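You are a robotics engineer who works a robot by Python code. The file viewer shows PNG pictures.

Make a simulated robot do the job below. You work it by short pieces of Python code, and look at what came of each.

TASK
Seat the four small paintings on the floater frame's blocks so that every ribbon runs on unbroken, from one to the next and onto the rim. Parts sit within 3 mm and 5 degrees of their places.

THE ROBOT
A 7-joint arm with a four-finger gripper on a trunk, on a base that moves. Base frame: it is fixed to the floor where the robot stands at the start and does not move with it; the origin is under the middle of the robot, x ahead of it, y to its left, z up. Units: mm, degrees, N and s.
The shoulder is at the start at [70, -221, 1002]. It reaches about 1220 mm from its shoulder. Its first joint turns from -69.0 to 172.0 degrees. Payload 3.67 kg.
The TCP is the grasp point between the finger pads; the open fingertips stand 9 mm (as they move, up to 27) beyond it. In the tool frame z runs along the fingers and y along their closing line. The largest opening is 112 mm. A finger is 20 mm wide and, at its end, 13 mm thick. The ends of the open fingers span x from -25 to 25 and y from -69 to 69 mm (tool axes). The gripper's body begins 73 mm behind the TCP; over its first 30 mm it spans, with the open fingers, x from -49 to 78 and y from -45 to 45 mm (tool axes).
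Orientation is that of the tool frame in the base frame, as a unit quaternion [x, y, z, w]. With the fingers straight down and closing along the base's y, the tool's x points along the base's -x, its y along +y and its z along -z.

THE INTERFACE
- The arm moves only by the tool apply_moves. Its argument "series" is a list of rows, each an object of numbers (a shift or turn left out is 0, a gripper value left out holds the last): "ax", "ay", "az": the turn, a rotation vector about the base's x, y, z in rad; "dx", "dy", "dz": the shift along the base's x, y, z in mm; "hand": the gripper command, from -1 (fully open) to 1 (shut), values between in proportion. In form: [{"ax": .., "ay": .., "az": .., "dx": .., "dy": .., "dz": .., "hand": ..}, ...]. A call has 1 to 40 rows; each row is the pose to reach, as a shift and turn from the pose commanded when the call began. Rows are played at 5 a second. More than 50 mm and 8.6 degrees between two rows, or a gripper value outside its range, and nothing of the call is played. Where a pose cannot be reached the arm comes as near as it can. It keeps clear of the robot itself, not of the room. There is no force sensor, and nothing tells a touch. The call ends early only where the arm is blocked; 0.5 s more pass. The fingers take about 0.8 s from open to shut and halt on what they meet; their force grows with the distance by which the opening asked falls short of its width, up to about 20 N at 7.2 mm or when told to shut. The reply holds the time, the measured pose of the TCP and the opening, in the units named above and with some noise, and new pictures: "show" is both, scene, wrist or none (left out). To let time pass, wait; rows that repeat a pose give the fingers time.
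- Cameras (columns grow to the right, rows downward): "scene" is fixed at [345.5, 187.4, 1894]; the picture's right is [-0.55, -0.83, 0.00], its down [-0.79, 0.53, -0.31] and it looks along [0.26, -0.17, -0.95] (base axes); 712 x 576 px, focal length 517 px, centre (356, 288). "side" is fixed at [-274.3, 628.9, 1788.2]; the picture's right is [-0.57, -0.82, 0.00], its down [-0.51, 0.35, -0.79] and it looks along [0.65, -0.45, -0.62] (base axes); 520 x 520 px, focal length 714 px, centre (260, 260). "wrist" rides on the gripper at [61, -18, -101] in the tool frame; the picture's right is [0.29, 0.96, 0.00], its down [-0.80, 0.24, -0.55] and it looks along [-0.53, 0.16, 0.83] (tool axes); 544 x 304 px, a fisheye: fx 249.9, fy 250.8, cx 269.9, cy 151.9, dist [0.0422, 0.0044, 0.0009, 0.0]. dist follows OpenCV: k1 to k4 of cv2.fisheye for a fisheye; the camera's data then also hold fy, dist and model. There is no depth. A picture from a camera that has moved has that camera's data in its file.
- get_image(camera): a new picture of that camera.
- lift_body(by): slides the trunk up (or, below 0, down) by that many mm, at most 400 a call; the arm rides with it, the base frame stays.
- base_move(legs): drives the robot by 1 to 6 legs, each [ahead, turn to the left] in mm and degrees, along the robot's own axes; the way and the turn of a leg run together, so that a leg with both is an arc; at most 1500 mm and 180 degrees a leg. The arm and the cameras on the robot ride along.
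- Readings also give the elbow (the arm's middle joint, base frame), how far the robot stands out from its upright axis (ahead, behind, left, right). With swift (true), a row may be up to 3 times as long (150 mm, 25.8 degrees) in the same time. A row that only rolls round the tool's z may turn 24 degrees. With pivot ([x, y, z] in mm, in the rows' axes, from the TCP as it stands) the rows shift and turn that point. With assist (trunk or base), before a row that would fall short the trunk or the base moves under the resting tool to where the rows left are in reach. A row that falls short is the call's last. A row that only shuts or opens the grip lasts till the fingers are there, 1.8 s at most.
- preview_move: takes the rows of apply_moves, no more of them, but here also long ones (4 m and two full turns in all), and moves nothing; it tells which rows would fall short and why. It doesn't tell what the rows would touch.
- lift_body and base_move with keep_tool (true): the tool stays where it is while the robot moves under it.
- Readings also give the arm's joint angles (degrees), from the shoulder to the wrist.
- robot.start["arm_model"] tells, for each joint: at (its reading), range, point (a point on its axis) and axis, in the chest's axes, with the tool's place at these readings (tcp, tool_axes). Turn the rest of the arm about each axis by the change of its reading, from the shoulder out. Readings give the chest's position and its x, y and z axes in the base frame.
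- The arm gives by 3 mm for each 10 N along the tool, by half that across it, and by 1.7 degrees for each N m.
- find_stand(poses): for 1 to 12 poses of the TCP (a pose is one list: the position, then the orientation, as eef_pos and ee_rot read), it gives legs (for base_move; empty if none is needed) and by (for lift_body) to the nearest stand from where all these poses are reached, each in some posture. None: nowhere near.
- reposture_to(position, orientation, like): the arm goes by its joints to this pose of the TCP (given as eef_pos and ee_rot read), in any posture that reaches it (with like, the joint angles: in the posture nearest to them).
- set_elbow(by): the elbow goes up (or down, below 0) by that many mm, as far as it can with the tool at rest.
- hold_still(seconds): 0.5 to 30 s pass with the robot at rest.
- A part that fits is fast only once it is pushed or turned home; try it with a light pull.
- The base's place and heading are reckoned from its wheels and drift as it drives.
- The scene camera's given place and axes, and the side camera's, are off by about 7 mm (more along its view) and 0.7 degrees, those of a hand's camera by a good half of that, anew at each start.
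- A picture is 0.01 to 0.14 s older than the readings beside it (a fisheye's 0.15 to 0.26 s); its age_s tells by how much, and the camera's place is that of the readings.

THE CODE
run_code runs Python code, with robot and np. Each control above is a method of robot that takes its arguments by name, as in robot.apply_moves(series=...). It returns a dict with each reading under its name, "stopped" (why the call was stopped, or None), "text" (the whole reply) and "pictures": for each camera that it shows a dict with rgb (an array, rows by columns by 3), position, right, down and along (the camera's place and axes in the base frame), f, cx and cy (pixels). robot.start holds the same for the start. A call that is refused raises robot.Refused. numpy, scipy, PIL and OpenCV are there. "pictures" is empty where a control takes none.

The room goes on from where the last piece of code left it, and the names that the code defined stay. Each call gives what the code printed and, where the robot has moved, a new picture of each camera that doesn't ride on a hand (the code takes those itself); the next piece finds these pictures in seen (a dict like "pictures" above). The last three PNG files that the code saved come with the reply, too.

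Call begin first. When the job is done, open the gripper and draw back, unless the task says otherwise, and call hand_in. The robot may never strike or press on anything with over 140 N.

Request:
begin()

```text
The code runs in /workdir/runs/start0.
time: 0.0
eef_pos: [749.1, -464.5, 1115.1]
ee_rot: [0.0, 1.0, 0.0, 0.0]
opening: 111.8
joint angles: [155.8, 7.2, -19.2, 83.7, 1.7, -71.2, -20.9]
elbow: [314.9, -299.1, 1459.6]
trunk travel left (down, up): [-450.0, 390.0]
robot x, y, heading: [0.3, 1.8, 0.2]
stands out: [807.0, 280.0, 300.0, 542.0]
chest position: [-0.0, 0.6, 1001.4]
chest axes: [[1.0, 0.0, -0.0002], [0.0, 1.0, 0.0004], [0.0002, -0.0004, 1.0]]
at 0 s; pictures: scene, side
```

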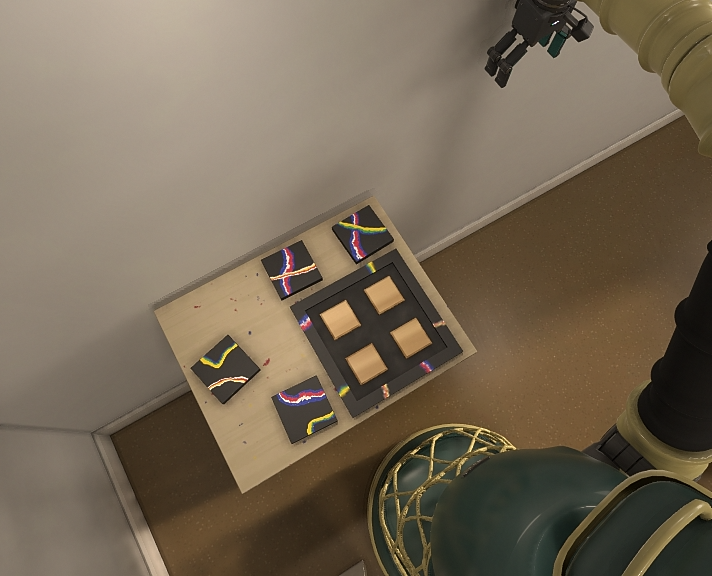

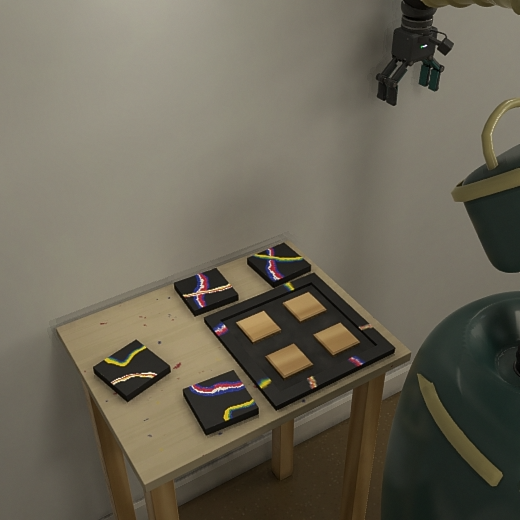

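```python
import numpy as np, cv2
from PIL import Image
print(robot.start.keys())
for k,v in robot.start.items():
    if k not in('pictures','text'): print(k,v)
P=robot.start['pictures']
for c,p in P.items():
    print(c,{k:v for k,v in p.items() if k!='rgb'})
im=P['scene']['rgb'][180:500,140:490]
Image.fromarray(im).resize((1400,1280),Image.BICUBIC).save('a.png')
im=P['side']['rgb'][220:500,40:420]
Image.fromarray(im).resize((1520,1120),Image.BICUBIC).save('b.png')
```

```text
dict_keys(['stopped', 'text', 'time', 'eef_pos', 'ee_rot', 'opening', 'joint angles', 'elbow', 'trunk travel left (down, up)', 'robot x, y, heading', 'stands out', 'chest position', 'chest axes', 'pictures', 'arm_model'])
stopped None
time 0.0
eef_pos [749.1, -464.5, 1115.1]
ee_rot [0.0, 1.0, 0.0, 0.0]
opening 111.8
joint angles [155.8, 7.2, -19.2, 83.7, 1.7, -71.2, -20.9]
elbow [314.9, -299.1, 1459.6]
trunk travel left (down, up) [-450.0, 390.0]
robot x, y, heading [0.3, 1.8, 0.2]
stands out [807.0, 280.0, 300.0, 542.0]
chest position [-0.0, 0.6, 1001.4]
chest axes [[1.0, 0.0, -0.0002], [0.0, 1.0, 0.0004], [0.0002, -0.0004, 1.0]]
arm_model {'at': [155.78, 7.15, -19.15, 83.69, 1.65, -71.16, -20.86], 'range': [[-66.0, 170.0], [-23.0, 147.0], [-147.0, 147.0], [2.0, 144.0], [-164.0, 164.0], [-115.0, 115.0], [-172.0, 172.0]], 'point': [[69.8, -135.8, 0.2], [69.8, -221.1, 0.2], [133.3, -240.4, 141.4], [312.3, -297.6, 455.3], [459.5, -352.6, 440.3], [748.2, -462.7, 335.0], [748.2, -462.7, 280.0]], 'axis': [[0.0, -1.0, 0.0004], [0.9121, -0.0002, -0.4101], [0.4069, -0.1242, 0.905], [0.3474, 0.9373, -0.0276], [0.8844, -0.3373, -0.3225], [-0.3563, -0.9344, 0.0003], [0.0003, -0.0005, -1.0]], 'slides': [False, False, False, False, False, False, False], 'tcp': [748.3, -462.8, 113.5], 'tool_axes': [[-1.0, 0.0003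, -0.0003], [0.0003, 1.0, -0.0005], [0.0003, -0.0005, -1.0]]}
scene {'position': array([ 345.5,  187.4, 1894. ]), 'right': array([-0.5525, -0.8335,  0.    ]), 'down': array([-0.7928,  0.5255, -0.3087]), 'along': array([ 0.2573, -0.1705, -0.9512]), 'f': 516.8, 'cx': 356.0, 'cy': 288.0, 'age_s': 0.137}
wrist {'position': array([ 688. , -482.5, 1215.9]), 'right': array([-2.881e-01,  9.576e-01,  1.000e-04]), 'down': array([0.7974, 0.2399, 0.5538]), 'along': array([ 0.5302,  0.1596, -0.8327]), 'f': 249.9, 'cx': 269.9, 'cy': 151.9, 'fy': 250.8, 'dist': array([0.0422, 0.0044, 0.0009, 0.    ]), 'model': 'fisheye', 'age_s': 0.212}
side {'position': array([-274.3,  628.9, 1788.2]), 'right': array([-0.5718, -0.8204,  0.    ]), 'down': array([-0.5056,  0.3524, -0.7875]), 'along': array([ 0.6461, -0.4503, -0.6163]), 'f': 714.3, 'cx': 260.0, 'cy': 260.0, 'age_s': 0.132}
at 0 s; pictures: a.png, b.png
```

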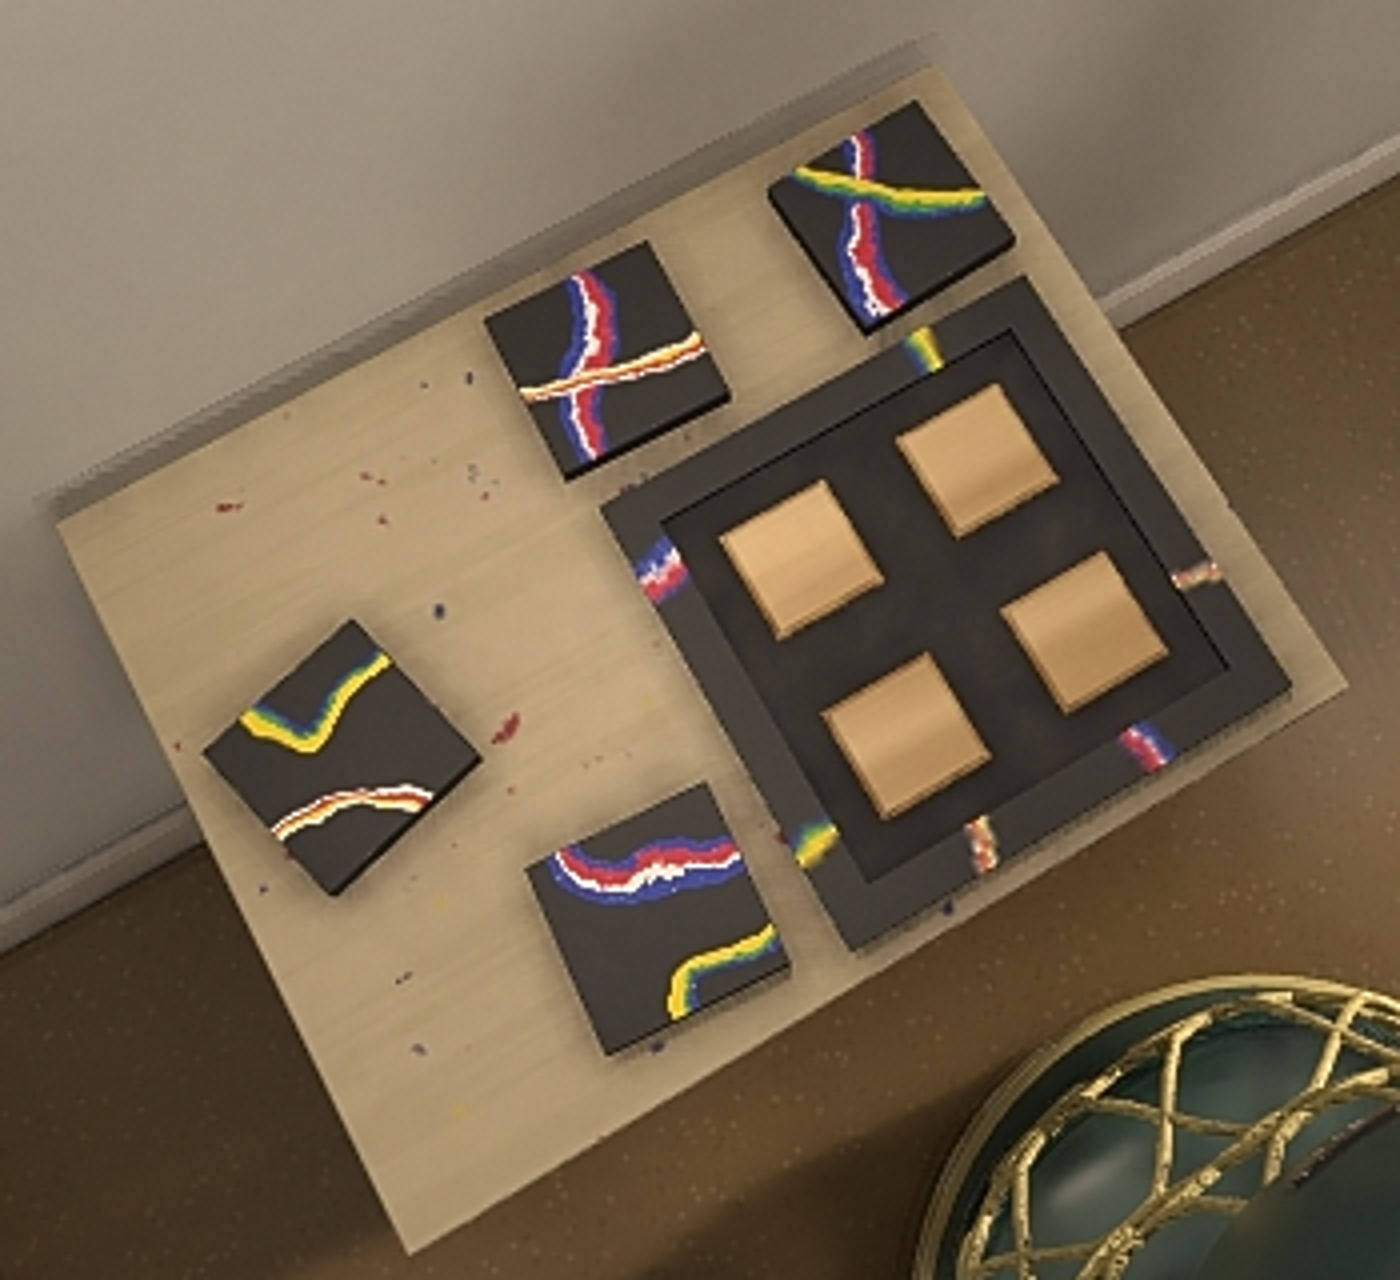

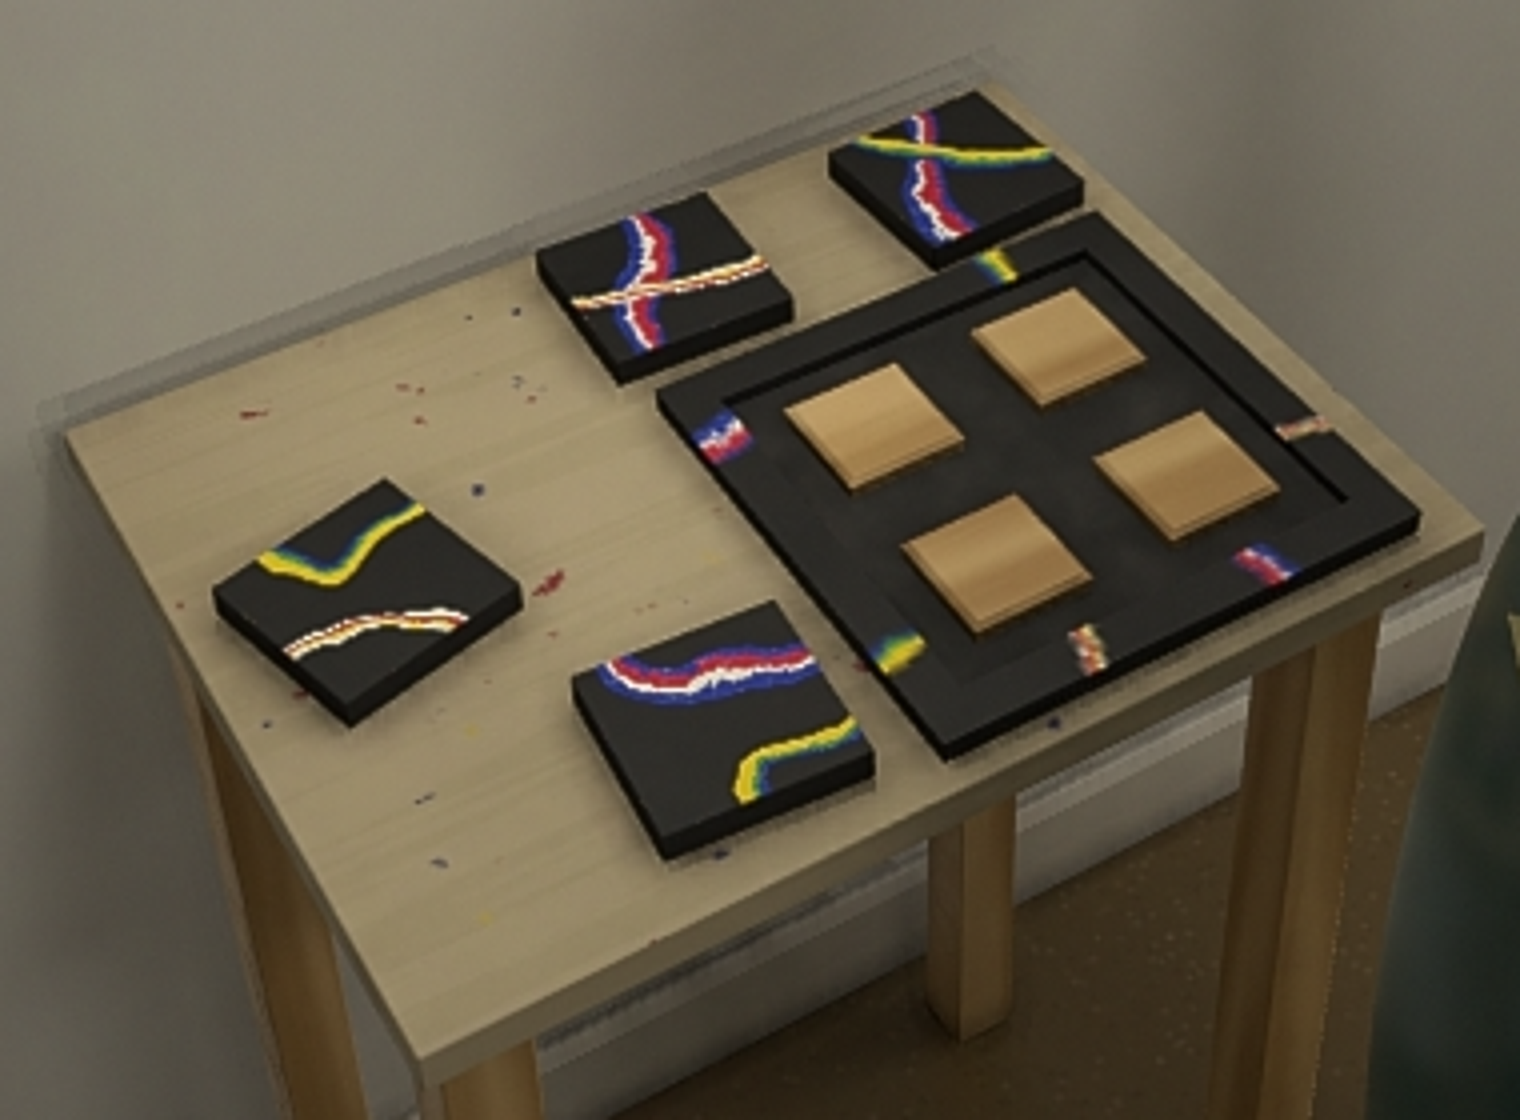

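```python
def ray(p,u,v):
    if p.get('model')=='fisheye':
        K=np.array([[p['f'],0,p['cx']],[0,p['fy'],p['cy']],[0,0,1]])
        x,y=cv2.fisheye.undistortPoints(np.array([[[u,v]]],float),K,np.array(p['dist'],float))[0,0]
    else:
        x=(u-p['cx'])/p['f'];y=(v-p['cy'])/p['f']
    d=p['along']+x*p['right']+y*p['down']
    return np.array(p['position']),d/np.linalg.norm(d)
def tri(rays):
    A=np.zeros((3,3));b=np.zeros(3)
    for o,d in rays:
        M=np.eye(3)-np.outer(d,d);A+=M;b+=M@o
    X=np.linalg.solve(A,b)
    return X,[np.linalg.norm(np.cross(X-o,d)) for o,d in rays]
def onz(p,u,v,z):
    o,d=ray(p,u,v);return o+d*(z-o[2])/d[2]
def proj(p,X):
    X=np.atleast_2d(X)-p['position']
    x=X@p['right'];y=X@p['down'];z=X@p['along']
    if p.get('model')=='fisheye':
        r=np.hypot(x,y);th=np.arctan2(r,z);k=p['dist']
        td=th*(1+k[0]*th**2+k[1]*th**4+k[2]*th**6+k[3]*th**8)
        s=td/np.maximum(r,1e-9)
        return np.c_[p['cx']+p['f']*x*s,p['cy']+p['fy']*y*s]
    return np.c_[p['cx']+p['f']*x/z,p['cy']+p['f']*y/z]
C={'t1':((57,523),(66,436)),'t2':((930,65),(990,82)),'t3':((1348,686),(1482,530)),'t4':((410,1253),(420,1060)),
'f1':((601,509),(657,391)),'f2':((1025,275),(1098,211)),'f3':((1292,685),(1419,513)),'f4':((855,952),(947,743)),
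'A1':((485,320),(537,254)),'A2':((646,240),(706,192)),'A3':((731,394),(793,302)),'A4':((567,475),(620,366)),
'B1':((768,190),(829,152)),'B2':((915,100),(977,91)),'B3':((1016,238),(1083,182)),'B4':((866,327),(935,252)),
'C1':((204,752),(214,591)),'C2':((352,619),(385,478)),'C3':((482,758),(521,588)),'C4':((333,891),(349,708)),
'D1':((526,869),(573,679)),'D2':((706,781),(773,600)),'D3':((791,966),(873,757)),'D4':((608,1055),(667,839)),
'b1':((720,538),(784,410)),'b2':((822,480),(893,363)),'b3':((884,578),(963,434)),'b4':((780,636),(853,486)),
}
for k,(a,b) in C.items():
    X,e=tri([ray(P['scene'],a[0]/4+140-.5,a[1]/4+180-.5),ray(P['side'],b[0]/4+40-.5,b[1]/4+220-.5)])
    print(k,X.round(1),np.round(e,1))
```

```text
t1 [835.7 377.5 793. ] [16.2 16.2]
t2 [ 804.9 -181.4  793. ] [15.6 15.6]
t3 [ 372.4 -159.4  791.8] [14.1 14.1]
t4 [403.4 401.9 794.2] [14.9 14.9]
f1 [673.  125.3 810.5] [15.1 15.1]
f2 [ 659.4 -146.8  807.7] [15.1 15.1]
f3 [ 388.6 -130.4  806.9] [14.3 14.3]
f4 [401.7 140.  811.1] [14.1 14.1]
A1 [801.9 122.1 811.6] [15.6 15.6]
A2 [793.   21.5 812.9] [15.7 15.7]
A3 [690.3  31.2 810.1] [14.6 14.6]
A4 [699.7 130.9 810.7] [15. 15.]
B1 [780.7 -52.1 814.9] [15.2 15.2]
B2 [ 783.4 -155.7  810.6] [15.6 15.6]
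B3 [ 680.4 -153.9  811. ] [14.2 14.2]
B4 [682.6 -54.1 808. ] [15.2 15.2]
C1 [673.6 366.5 812.6] [15.5 15.5]
C2 [692.6 267.5 814.6] [15.2 15.2]
C3 [591.6 248.  812.3] [14.4 14.4]
C4 [575.1 346.  809.1] [14.9 14.9]
D1 [529.1 257.2 812.9] [15.3 15.3]
D2 [516.6 156.8 812.9] [14.4 14.4]
D3 [414.  171.  811.1] [14. 14.]
D4 [427.5 269.8 813. ] [15.2 15.2]
b1 [623.9  80.4 810.1] [14.6 14.6]
b2 [620.7  16.2 810.4] [14.8 14.8]
b3 [556.1  19.  812.1] [14.5 14.5]
b4 [560.6  82.3 808.9] [14.9 14.9]
at 0 s; pictures: none, as the robot has not moved
```

```python
def topview(p,z,x0,x1,y0,y1,s=2,interp=cv2.INTER_CUBIC):
    # rows: x decreasing, cols: y decreasing
    xs=x1-(np.arange(int((x1-x0)*s))+.5)/s; ys=y1-(np.arange(int((y1-y0)*s))+.5)/s
    X,Y=np.meshgrid(xs,ys,indexing='ij')
    uv=proj(p,np.c_[X.ravel(),Y.ravel(),np.full(X.size,z)]).astype(np.float32)
    return cv2.remap(p['rgb'],uv[:,0].reshape(X.shape),uv[:,1].reshape(X.shape),interp)
Image.fromarray(topview(P['scene'],811,350,870,-220,420,2.2)).save('a.png')
for uv in [(420,265),(685,118),(110,433),(190,392)]:
    print(onz(P['scene'],*uv,0).round())
Image.fromarray(P['wrist']['rgb']).resize((1088,608),Image.BICUBIC).save('b.png')
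r=robot.preview_move(series=[dict(dx=-200,dy=0,dz=0),dict(dx=-250,dy=460,dz=-80),dict(dx=-250,dy=750,dz=-80),dict(dx=-250,dy=750,dz=-300)])
print(r['text'])
```

```text
[ 798. -413.    0.]
[  716. -1761.     0.]
[889. 869.   0.]
[860. 567.   0.]
every row is in reach
at 0 s; pictures: scene, side, a.png, b.png
```

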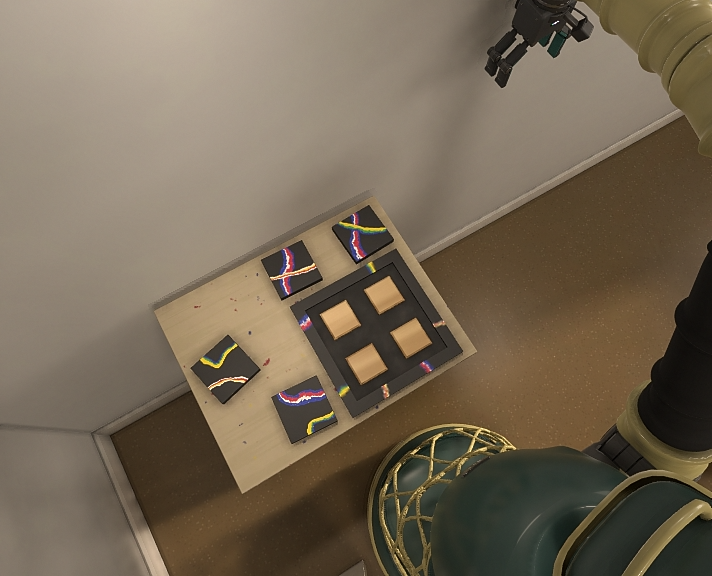

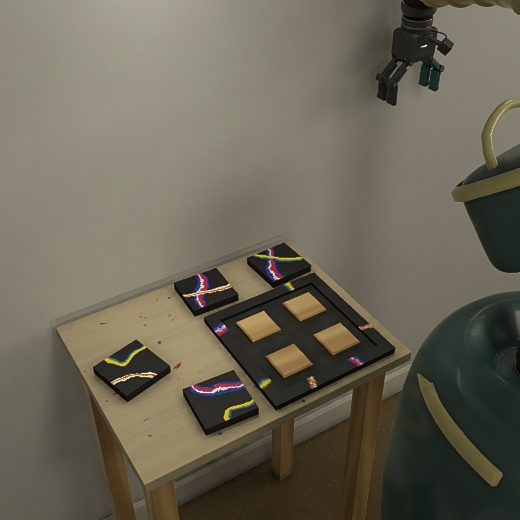

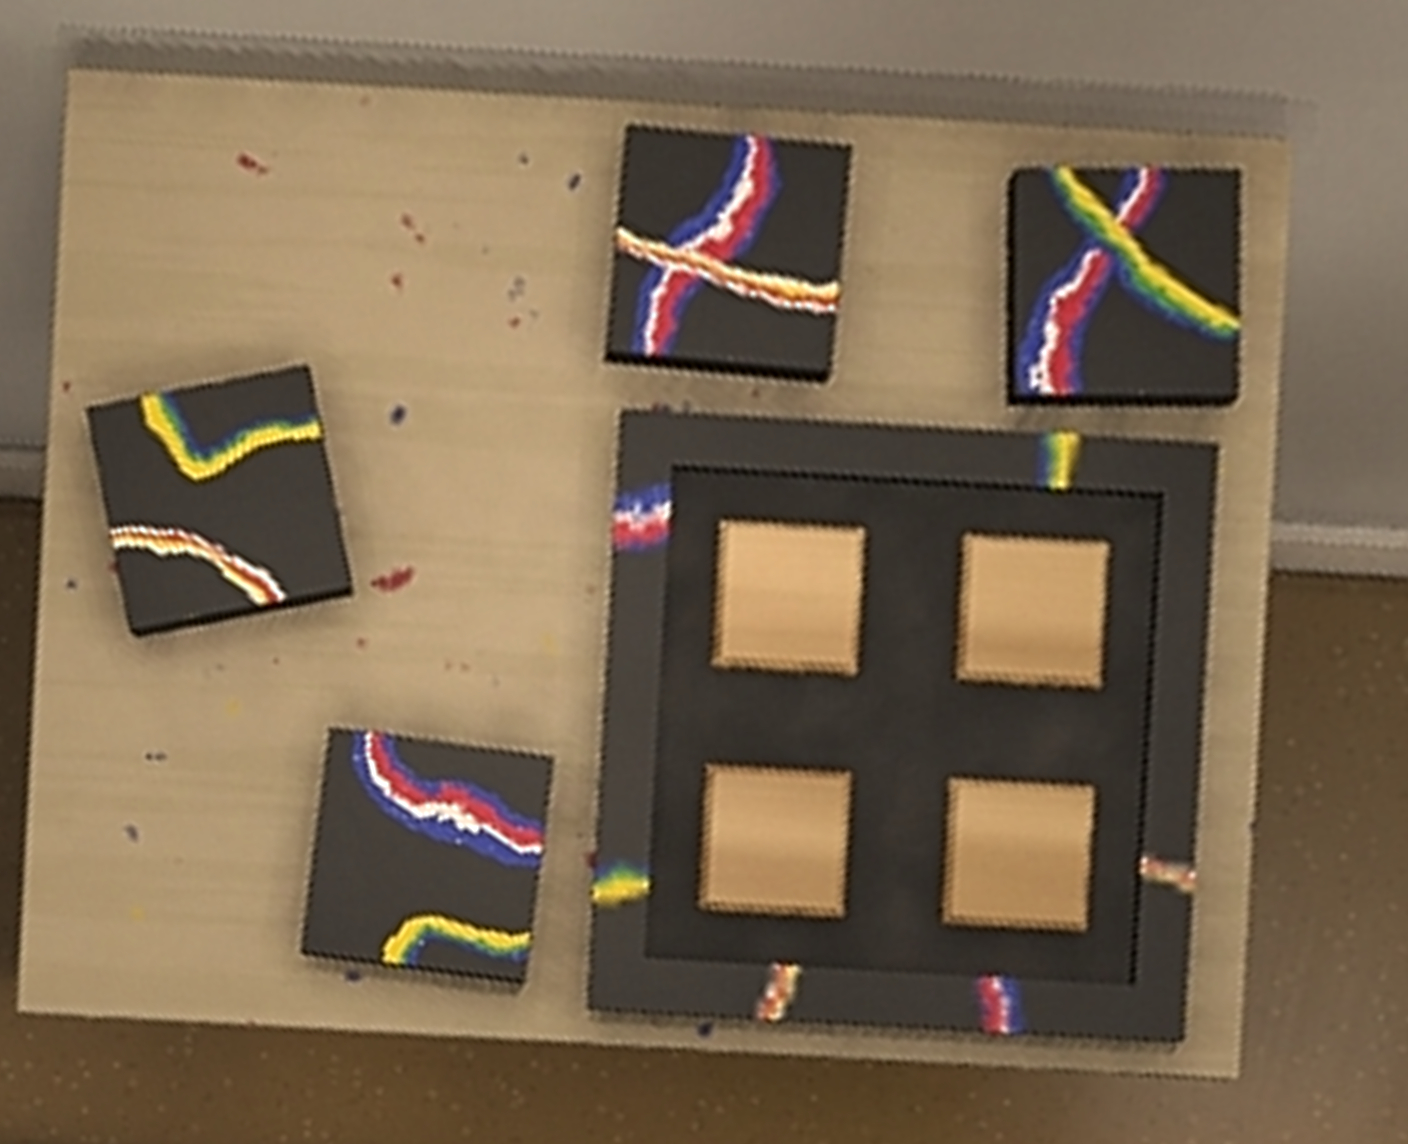

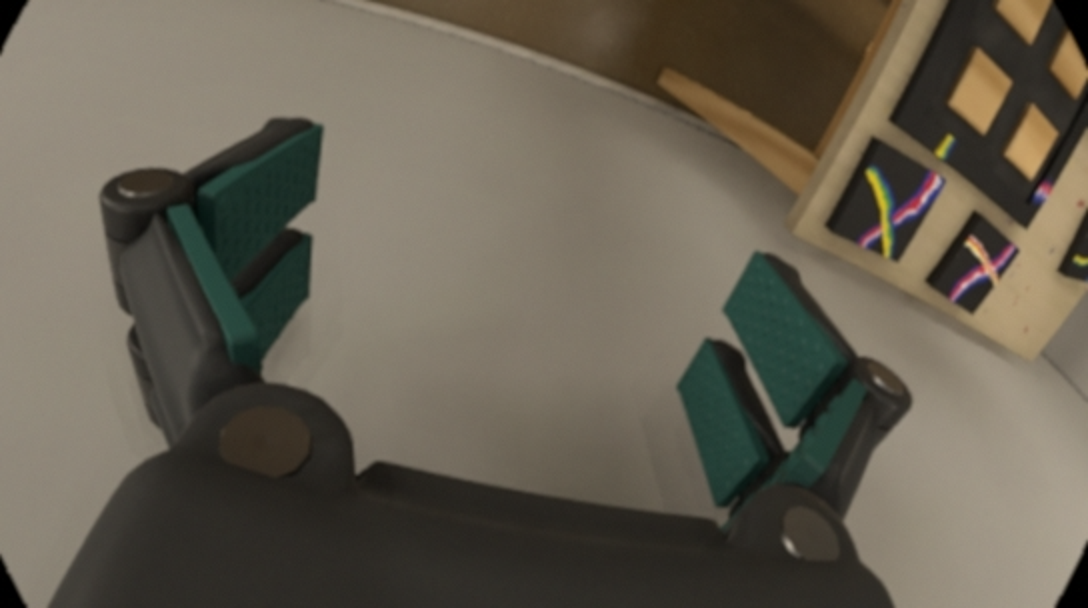

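```python
from scipy.spatial.transform import Rotation as R, Slerp
import pickle
R0=R.from_quat([0,1,0,0])
cmd={'p':np.array(robot.start['eef_pos'],float),'R':R0,'hand':-1.0}
def ori(yaw,tilt=0):
    # yaw about base z; tilt about tool y
    return R.from_euler('z',yaw,degrees=True)*R0*R.from_euler('y',tilt,degrees=True)
last={}
def rows_to(p,Rt,step=40,astep=7.5,hand=None,rv=None):
    dp=np.array(p,float)-cmd['p']
    if rv is None: rv=(Rt*cmd['R'].inv()).as_rotvec()
    n=int(max(1,np.ceil(np.linalg.norm(dp)/step),np.ceil(np.degrees(np.linalg.norm(rv))/astep)))
    h=cmd['hand'] if hand is None else hand
    return [dict(dx=dp[0]*i/n,dy=dp[1]*i/n,dz=dp[2]*i/n,ax=rv[0]*i/n,ay=rv[1]*i/n,az=rv[2]*i/n,hand=h) for i in range(1,n+1)]
def brief(r):
    Rm=R.from_quat(r['ee_rot'])
    print('t',r['time'],'pos',r['eef_pos'],'perr',(np.array(r['eef_pos'])-cmd['p']).round(1),'rerr',np.degrees((Rm*cmd['R'].inv()).as_rotvec()).round(2),'open',r['opening'],'j',r['joint angles'],'stop',r['stopped'])
def go(p,Rt=None,step=40,astep=7.5,hand=None,rv=None,quiet=False,hold=0):
    global last
    if Rt is None: Rt=cmd['R']
    rows=rows_to(p,Rt,step,astep,hand,rv)
    rows+= [rows[-1]]*hold
    assert len(rows)<=40,len(rows)
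    pv=robot.preview_move(series=rows)
    if 'every row is in reach' not in pv['text']:
        print(pv['text']); raise RuntimeError('not reachable')
    r=robot.apply_moves(series=rows)
    cmd['p']=np.array(p,float);cmd['R']=Rt
    if hand is not None: cmd['hand']=hand
    last=r
    if not quiet or r['stopped']: brief(r)
    if r['stopped']: print(r['text']); raise RuntimeError('stopped')
    return r
shots=[]
def shot(name=None,wait=0.5):
    if wait: robot.hold_still(seconds=wait)
    r=robot.get_image(camera='wrist')
    p=r['pictures']['wrist']
    p['eef']=r.get('eef_pos');p['rot']=r.get('ee_rot');p['cmdp']=cmd['p'].copy();p['cmdR']=cmd['R'].as_quat()
    shots.append(p)
    if name: Image.fromarray(p['rgb']).resize((1632,912),Image.BICUBIC).save(name)
    return p,r
go([520,-464.5,1115])
go([500,0,1020])
p,r=shot('a.png')
print(r['text'])
print({k:v for k,v in p.items() if k!='rgb'})
```

```text
t 1.7 pos [521.2, -467.8, 1112.4] perr [ 1.2 -3.3 -2.6] rerr [ 0.11 -0.34  0.  ] open 111.8 j [169.9, -8.9, -38.6, 113.4, 15.0, -64.6, -44.0] stop None
would fall short: row 2, 3, 4, 5, 6, 7, 8, 9, 10, 11, 12 (row 2: the arm would meet the robot's body; short by 20.0 mm and 0.0 degrees; another posture of the arm reaches the last pose; with assist the robot looks for a place from which the rows are in reach)
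Traceback (most recent call last):
  File "code4", line 45, in <module>
    go([500,0,1020])
    ~~^^^^^^^^^^^^^^
  File "code4", line 27, in go
    print(pv['text']); raise RuntimeError('not reachable')
                       ^^^^^^^^^^^^^^^^^^^^^^^^^^^^^^^^^^^
RuntimeError: not reachable
at 2 s; pictures: scene, side
```

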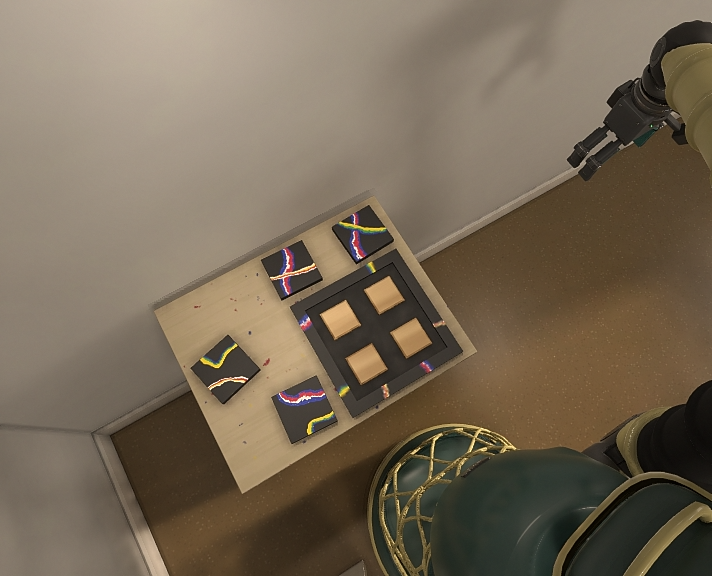

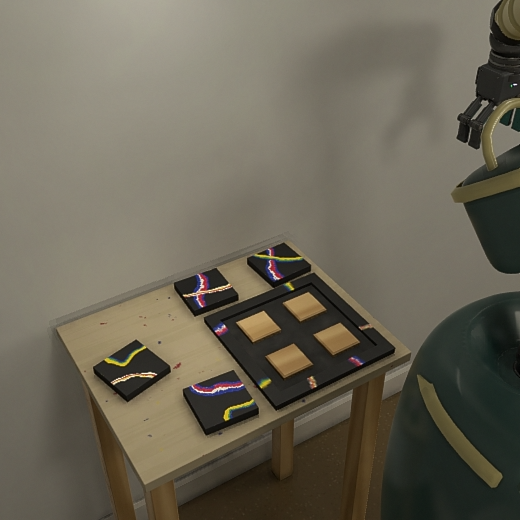

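```python
r=robot.lift_body(by=250,keep_tool=True)
print(r['text'])
def pv(poses):
    rows=[]
    for p,Rt in poses:
        dp=np.array(p)-cmd['p'];rv=(Rt*cmd['R'].inv()).as_rotvec()
        rows.append(dict(dx=dp[0],dy=dp[1],dz=dp[2],ax=rv[0],ay=rv[1],az=rv[2]))
    print(robot.preview_move(series=rows)['text'])
pv([([560,-300,1080],R0),([500,0,1020],R0),([450,0,810],R0),([470,220,810],R0),([630,310,810],R0),([740,80,810],R0),([730,-100,810],R0)])
```

```text
time: 5.9
eef_pos: [521.9, -467.7, 1111.7]
ee_rot: [0.0, 1.0, 0.001, 0.0]
opening: 111.8
joint angles: [155.5, 1.3, -32.5, 126.0, 21.4, -34.3, -48.4]
elbow: [313.1, -251.8, 1711.2]
trunk travel left (down, up): [-700.0, 140.0]
robot x, y, heading: [0.3, 1.8, 0.2]
stands out: [591.0, 280.0, 300.0, 546.0]
chest position: [-0.1, 0.2, 1251.6]
chest axes: [[1.0, 0.0, -0.0002], [0.0, 1.0, 0.0004], [0.0002, -0.0004, 1.0]]
would fall short: row 3 (row 3: the arm would meet the robot's body; short by 137.0 mm and 0.0 degrees; another posture of the arm reaches the last pose; with assist the robot looks for a place from which the rows are in reach)
at 6 s; pictures: scene, side
```

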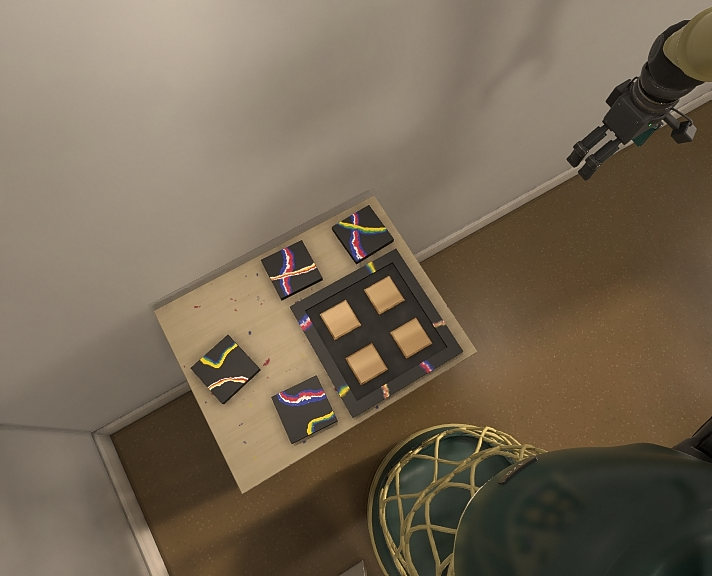

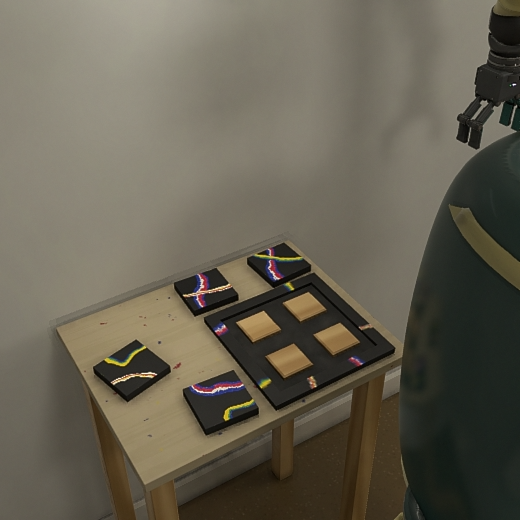

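```python
for p in [[500,0,1020],[560,0,1020],[450,0,810],[475,-60,810],[475,50,810],[585,50,810],[470,215,810],[630,310,810],[740,80,810]]:
    print(p); pv([([620,-300,1080],R0),([620,p[1],1020],R0),([p[0],p[1],max(950,p[2])],R0),(p,R0)])
poses=[list(p)+list(ori(y).as_quat()) for p,y in [([475,-60,810],180),([475,50,810],0),([475,50,810],90),([585,50,810],-90),([470,215,810],0),([630,310,810],10),([740,80,810],0),([730,-100,810],0),([450,0,1000],0)]]
print(robot.find_stand(poses=poses)['text'])
```

```text
[500, 0, 1020]
every row is in reach
[560, 0, 1020]
every row is in reach
[450, 0, 810]
would fall short: row 3 (row 3: the arm would meet the robot's body; short by 17.0 mm and 0.0 degrees; another posture of the arm reaches the last pose; with assist the robot looks for a place from which the rows are in reach)
[475, -60, 810]
every row is in reach
[475, 50, 810]
would fall short: row 3 (row 3: the arm would meet the robot's body; short by 26.0 mm and 0.0 degrees; the last pose is in reach with the trunk moved by -50.0 mm; with assist the robot looks for a place from which the rows are in reach)
[585, 50, 810]
every row is in reach
[470, 215, 810]
every row is in reach
[630, 310, 810]
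every row is in reach
[740, 80, 810]
every row is in reach
legs: [[0.0, 15.0]]
by: 0.0
at 6 s; pictures: scene, side
```

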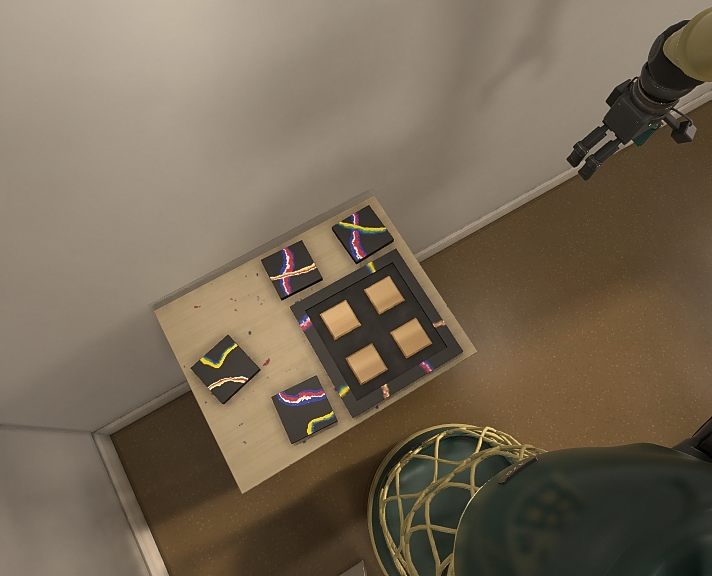

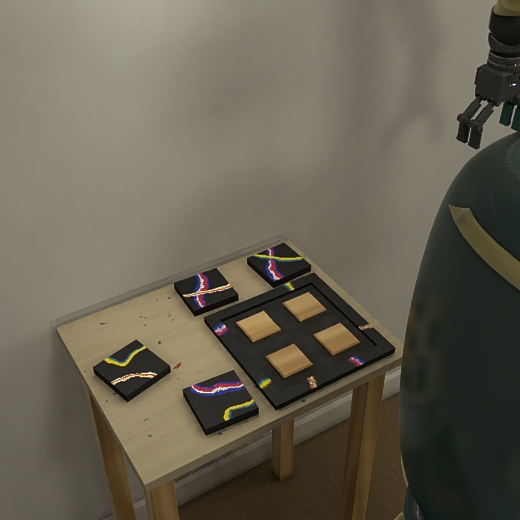

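```python
r=robot.base_move(legs=[[0,20]])
print(r['text'])
cmd['p']=np.array(r['eef_pos'],float);cmd['R']=R.from_quat(r['ee_rot'])
for p in [[450,0,1000],[450,0,810],[475,-60,810],[475,50,810],[585,50,810],[470,215,810],[630,310,810],[740,80,810],[730,-100,810]]:
    print(p); pv([([600,-200,1080],R0),([600,p[1],1020],R0),([p[0],p[1],max(950,p[2])],R0),(p,R0)])
```

```text
time: 7.7
eef_pos: [648.9, -266.0, 1112.1]
ee_rot: [-0.17, 0.985, 0.0, 0.0]
opening: 111.8
joint angles: [155.6, 1.3, -32.6, 125.9, 21.3, -34.4, -48.4]
elbow: [378.9, -131.7, 1707.5]
trunk travel left (down, up): [-699.0, 141.0]
robot x, y, heading: [5.3, -0.6, 19.4]
stands out: [592.0, 280.0, 300.0, 546.0]
chest position: [0.7, 0.7, 1250.0]
chest axes: [[0.942, 0.3357, -0.0004], [-0.3357, 0.942, -0.0001], [0.0004, 0.0002, 1.0]]
[450, 0, 1000]
would fall short: row 3, 4 (row 3: joint 4 at its end (1 is at the shoulder); short by 23.0 mm and 0.0 degrees; the last pose is in reach with the trunk moved by 100.0 mm; with assist the robot looks for a place from which the rows are in reach)
[450, 0, 810]
would fall short: row 3 (row 3: joint 4 at its end (1 is at the shoulder); short by 17.0 mm and 0.0 degrees; another posture of the arm reaches the last pose; with assist the robot looks for a place from which the rows are in reach)
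[475, -60, 810]
would fall short: row 3 (row 3: joint 4 at its end (1 is at the shoulder); short by 23.0 mm and 0.0 degrees; another posture of the arm reaches the last pose; with assist the robot looks for a place from which the rows are in reach)
[475, 50, 810]
every row is in reach
[585, 50, 810]
every row is in reach
[470, 215, 810]
would fall short: row 3 (row 3: the arm would meet the robot's body; short by 35.0 mm and 0.0 degrees; another posture of the arm reaches the last pose; with assist the robot looks for a place from which the rows are in reach)
[630, 310, 810]
every row is in reach
[740, 80, 810]
every row is in reach
[730, -100, 810]
every row is in reach
at 8 s; pictures: scene, side
```

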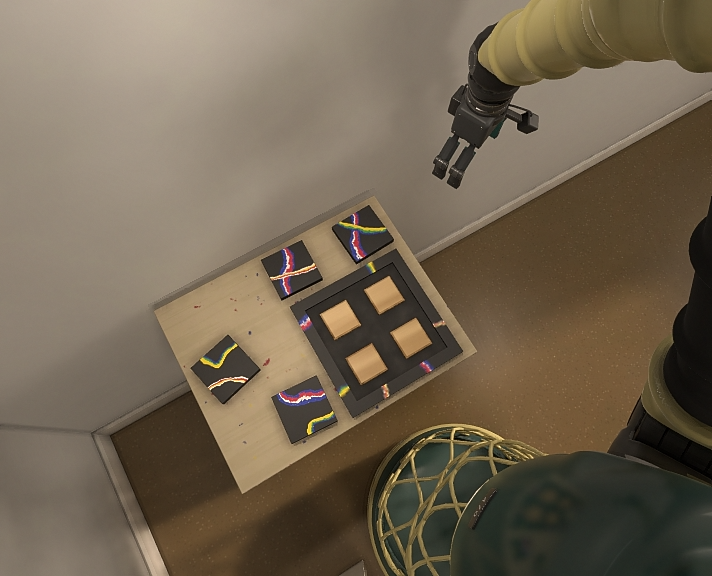

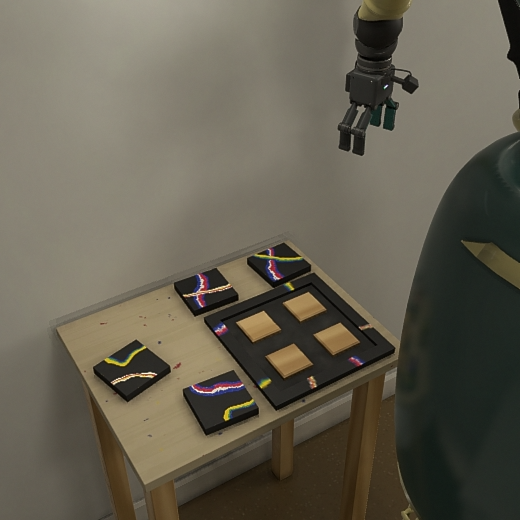

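```python
r=robot.base_move(legs=[[-140,0]])
print(r['text'])
cmd['p']=np.array(r['eef_pos'],float);cmd['R']=R.from_quat(r['ee_rot'])
for p in [[450,0,1000],[420,0,900],[450,0,810],[475,-60,810],[475,50,810],[585,50,810],[470,215,810],[630,310,810],[740,80,810],[730,-100,810]]:
    print(p); pv([([560,-200,1080],R0),([560,p[1],1020],R0),([p[0],p[1],max(950,p[2])],R0),(p,R0)])
```

```text
time: 9.6
eef_pos: [518.0, -313.4, 1112.5]
ee_rot: [-0.169, 0.986, 0.0, 0.0]
opening: 111.8
joint angles: [155.6, 1.3, -32.6, 125.9, 21.3, -34.4, -48.4]
elbow: [249.6, -185.7, 1710.9]
trunk travel left (down, up): [-698.0, 142.0]
robot x, y, heading: [-129.7, -42.1, 19.6]
stands out: [592.0, 280.0, 300.0, 547.0]
chest position: [-130.8, -47.2, 1251.0]
chest axes: [[0.9427, 0.3336, -0.0006], [-0.3336, 0.9427, 0.0006], [0.0008, -0.0003, 1.0]]
[450, 0, 1000]
every row is in reach
[420, 0, 900]
every row is in reach
[450, 0, 810]
every row is in reach
[475, -60, 810]
every row is in reach
[475, 50, 810]
every row is in reach
[585, 50, 810]
every row is in reach
[470, 215, 810]
every row is in reach
[630, 310, 810]
every row is in reach
[740, 80, 810]
every row is in reach
[730, -100, 810]
every row is in reach
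at 10 s; pictures: scene, side
```

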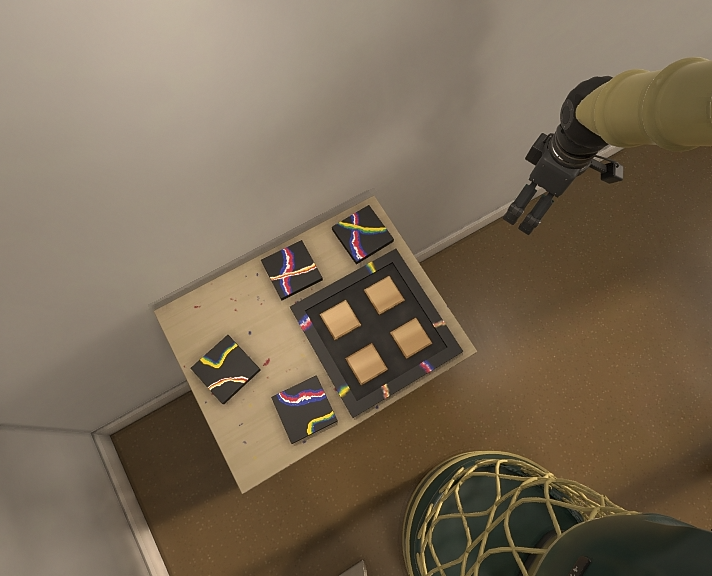

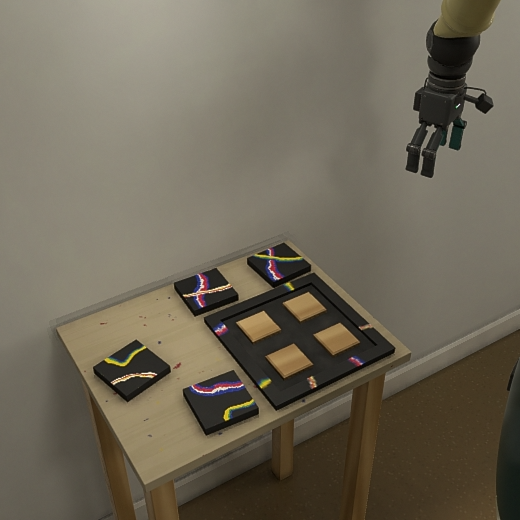

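```python
go([500,0,1000],R0)
p,r=shot('a.png')
print(r['text'])
print({k:v for k,v in p.items() if k!='rgb'})
```

```text
t 12.3 pos [499.2, -2.9, 1001.4] perr [-0.8 -2.9  1.4] rerr [-0.11  0.11  0.  ] open 111.8 j [145.2, -14.5, -2.4, 123.1, 32.2, -25.4, -3.8] stop None
taken
{'position': array([ 437.5,  -20.1, 1102.6]), 'right': array([-0.2875,  0.9578, -0.0031]), 'down': array([0.7986, 0.2415, 0.5514]), 'along': array([ 0.5288,  0.156 , -0.8342]), 'f': 249.9, 'cx': 269.9, 'cy': 151.9, 'fy': 250.8, 'dist': array([0.0422, 0.0044, 0.0009, 0.    ]), 'model': 'fisheye', 'age_s': 0.215, 'eef': None, 'rot': None, 'cmdp': array([ 500.,    0., 1000.]), 'cmdR': array([0., 1., 0., 0.])}
at 13 s; pictures: scene, side, a.png
```

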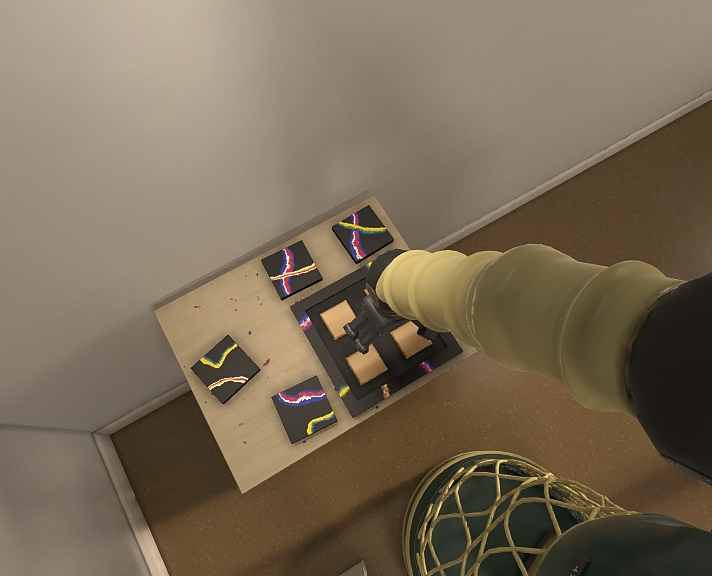

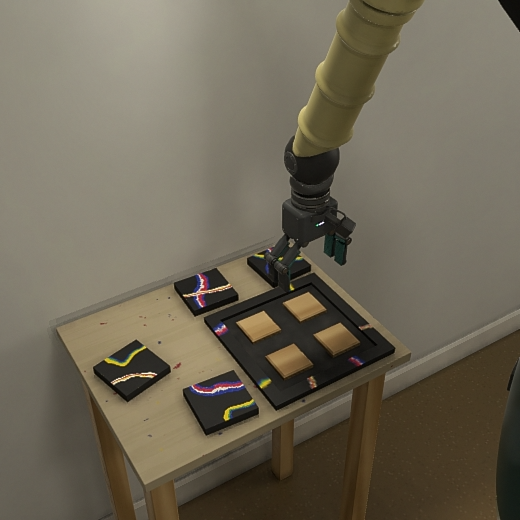

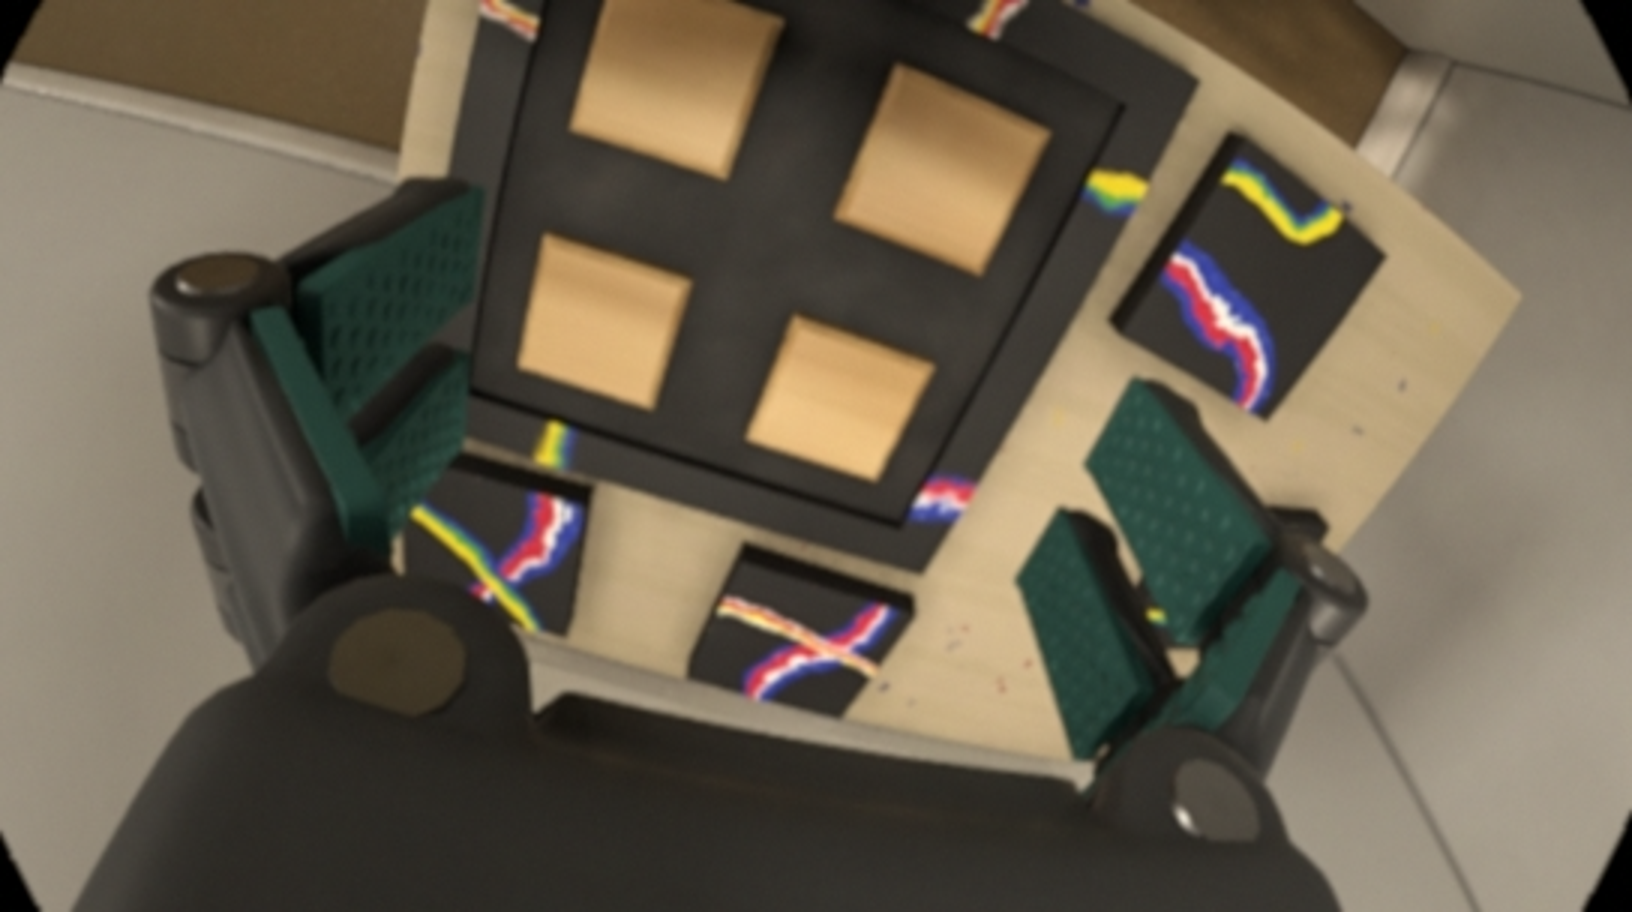

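```python
shots=[]
def shot(name=None,n=3,tag=''):
    h=robot.hold_still(seconds=0.6)
    ps=[robot.get_image(camera='wrist')['pictures']['wrist'] for i in range(n)]
    p=dict(ps[0])
    p['rgb']=np.mean([q['rgb'] for q in ps],0).round().astype(np.uint8)
    p['pos_sd']=np.std([q['position'] for q in ps],0)
    p['position']=np.mean([q['position'] for q in ps],0)
    M=np.mean([np.c_[q['right'],q['down'],q['along']] for q in ps],0)
    U,S,Vt=np.linalg.svd(M);M=U@Vt
    p['right'],p['down'],p['along']=M.T
    p['eef']=np.array(h['eef_pos']);p['rot']=np.array(h['ee_rot']);p['cmdp']=cmd['p'].copy();p['cmdR']=cmd['R'].as_quat();p['tag']=tag;p['opening']=h['opening']
    shots.append(p)
    if name: Image.fromarray(p['rgb']).resize((1632,912),Image.BICUBIC).save(name)
    return p
def yawto(p,y0,y1,**k):
    return go(p,ori(y1),rv=np.radians([0,0,y1-y0]),**k)
go([470,0,950],R0); p=shot(tag='y0');print(p['pos_sd'],p['eef'])
yawto([530,-60,950],0,90); p=shot(tag='y90');print(p['pos_sd'],p['eef'])
yawto([580,-20,950],90,160); p=shot(tag='y160');print(p['pos_sd'],p['eef'])
yawto([470,0,900],160,0); p=shot(tag='y0low')
yawto([530,60,950],0,-90); p=shot(tag='y-90')
yawto([580,20,920],-90,-150); p=shot(tag='y-150')
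def sheet(ims,name,cols=2,s=1.5):
    ims=[cv2.resize(i,None,fx=s,fy=s,interpolation=cv2.INTER_CUBIC) for i in ims]
    while len(ims)%cols: ims.append(np.zeros_like(ims[0]))
    Image.fromarray(np.vstack([np.hstack(ims[i:i+cols]) for i in range(0,len(ims),cols)])).save(name)
sheet([s['rgb'] for s in shots],'a.png')
```

```text
t 14.1 pos [470.5, 0.5, 951.2] perr [0.5 0.5 1.2] rerr [-0.11  0.    0.  ] open 111.8 j [141.2, -12.9, 0.6, 126.0, 33.8, -17.4, -4.4] stop None
[5.68434189e-14 0.00000000e+00 0.00000000e+00] [4.707e+02 4.000e-01 9.510e+02]
t 17.6 pos [530.5, -60.0, 950.3] perr [0.5 0.  0.3] rerr [-0.   -0.16  0.08] open 111.8 j [138.9, 4.2, 1.4, 121.5, -14.2, -17.8, -58.7] stop None
[0. 0. 0.] [530.5 -59.8 950.3]
t 20.6 pos [577.2, -19.4, 949.9] perr [-2.8  0.6 -0.1] rerr [-0.09  0.13  0.19] open 111.8 j [134.3, 14.7, 12.7, 113.3, -42.6, -29.4, -103.5] stop None
[0. 0. 0.] [577.2 -19.4 950.1]
t 26.1 pos [468.0, -0.3, 899.7] perr [-2.  -0.3 -0.3] rerr [ 0.11 -0.11  0.11] open 111.8 j [135.0, -10.6, 1.8, 124.7, 33.2, -11.2, -4.4] stop None
t 31.3 pos [530.8, 59.5, 949.6] perr [ 0.8 -0.5 -0.4] rerr [0.08 0.08 0.08] open 111.8 j [136.9, -7.3, 6.7, 114.6, 2.0, -22.0, 117.5] stop None
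t 34.2 pos [579.4, 19.1, 918.6] perr [-0.6 -0.9 -1.4] rerr [-0.22 -0.06 -0.09] open 111.8 j [132.3, -11.7, -3.6, 110.4, 26.3, -23.9, 151.4] stop None
at 35 s; pictures: scene, side, a.png
```

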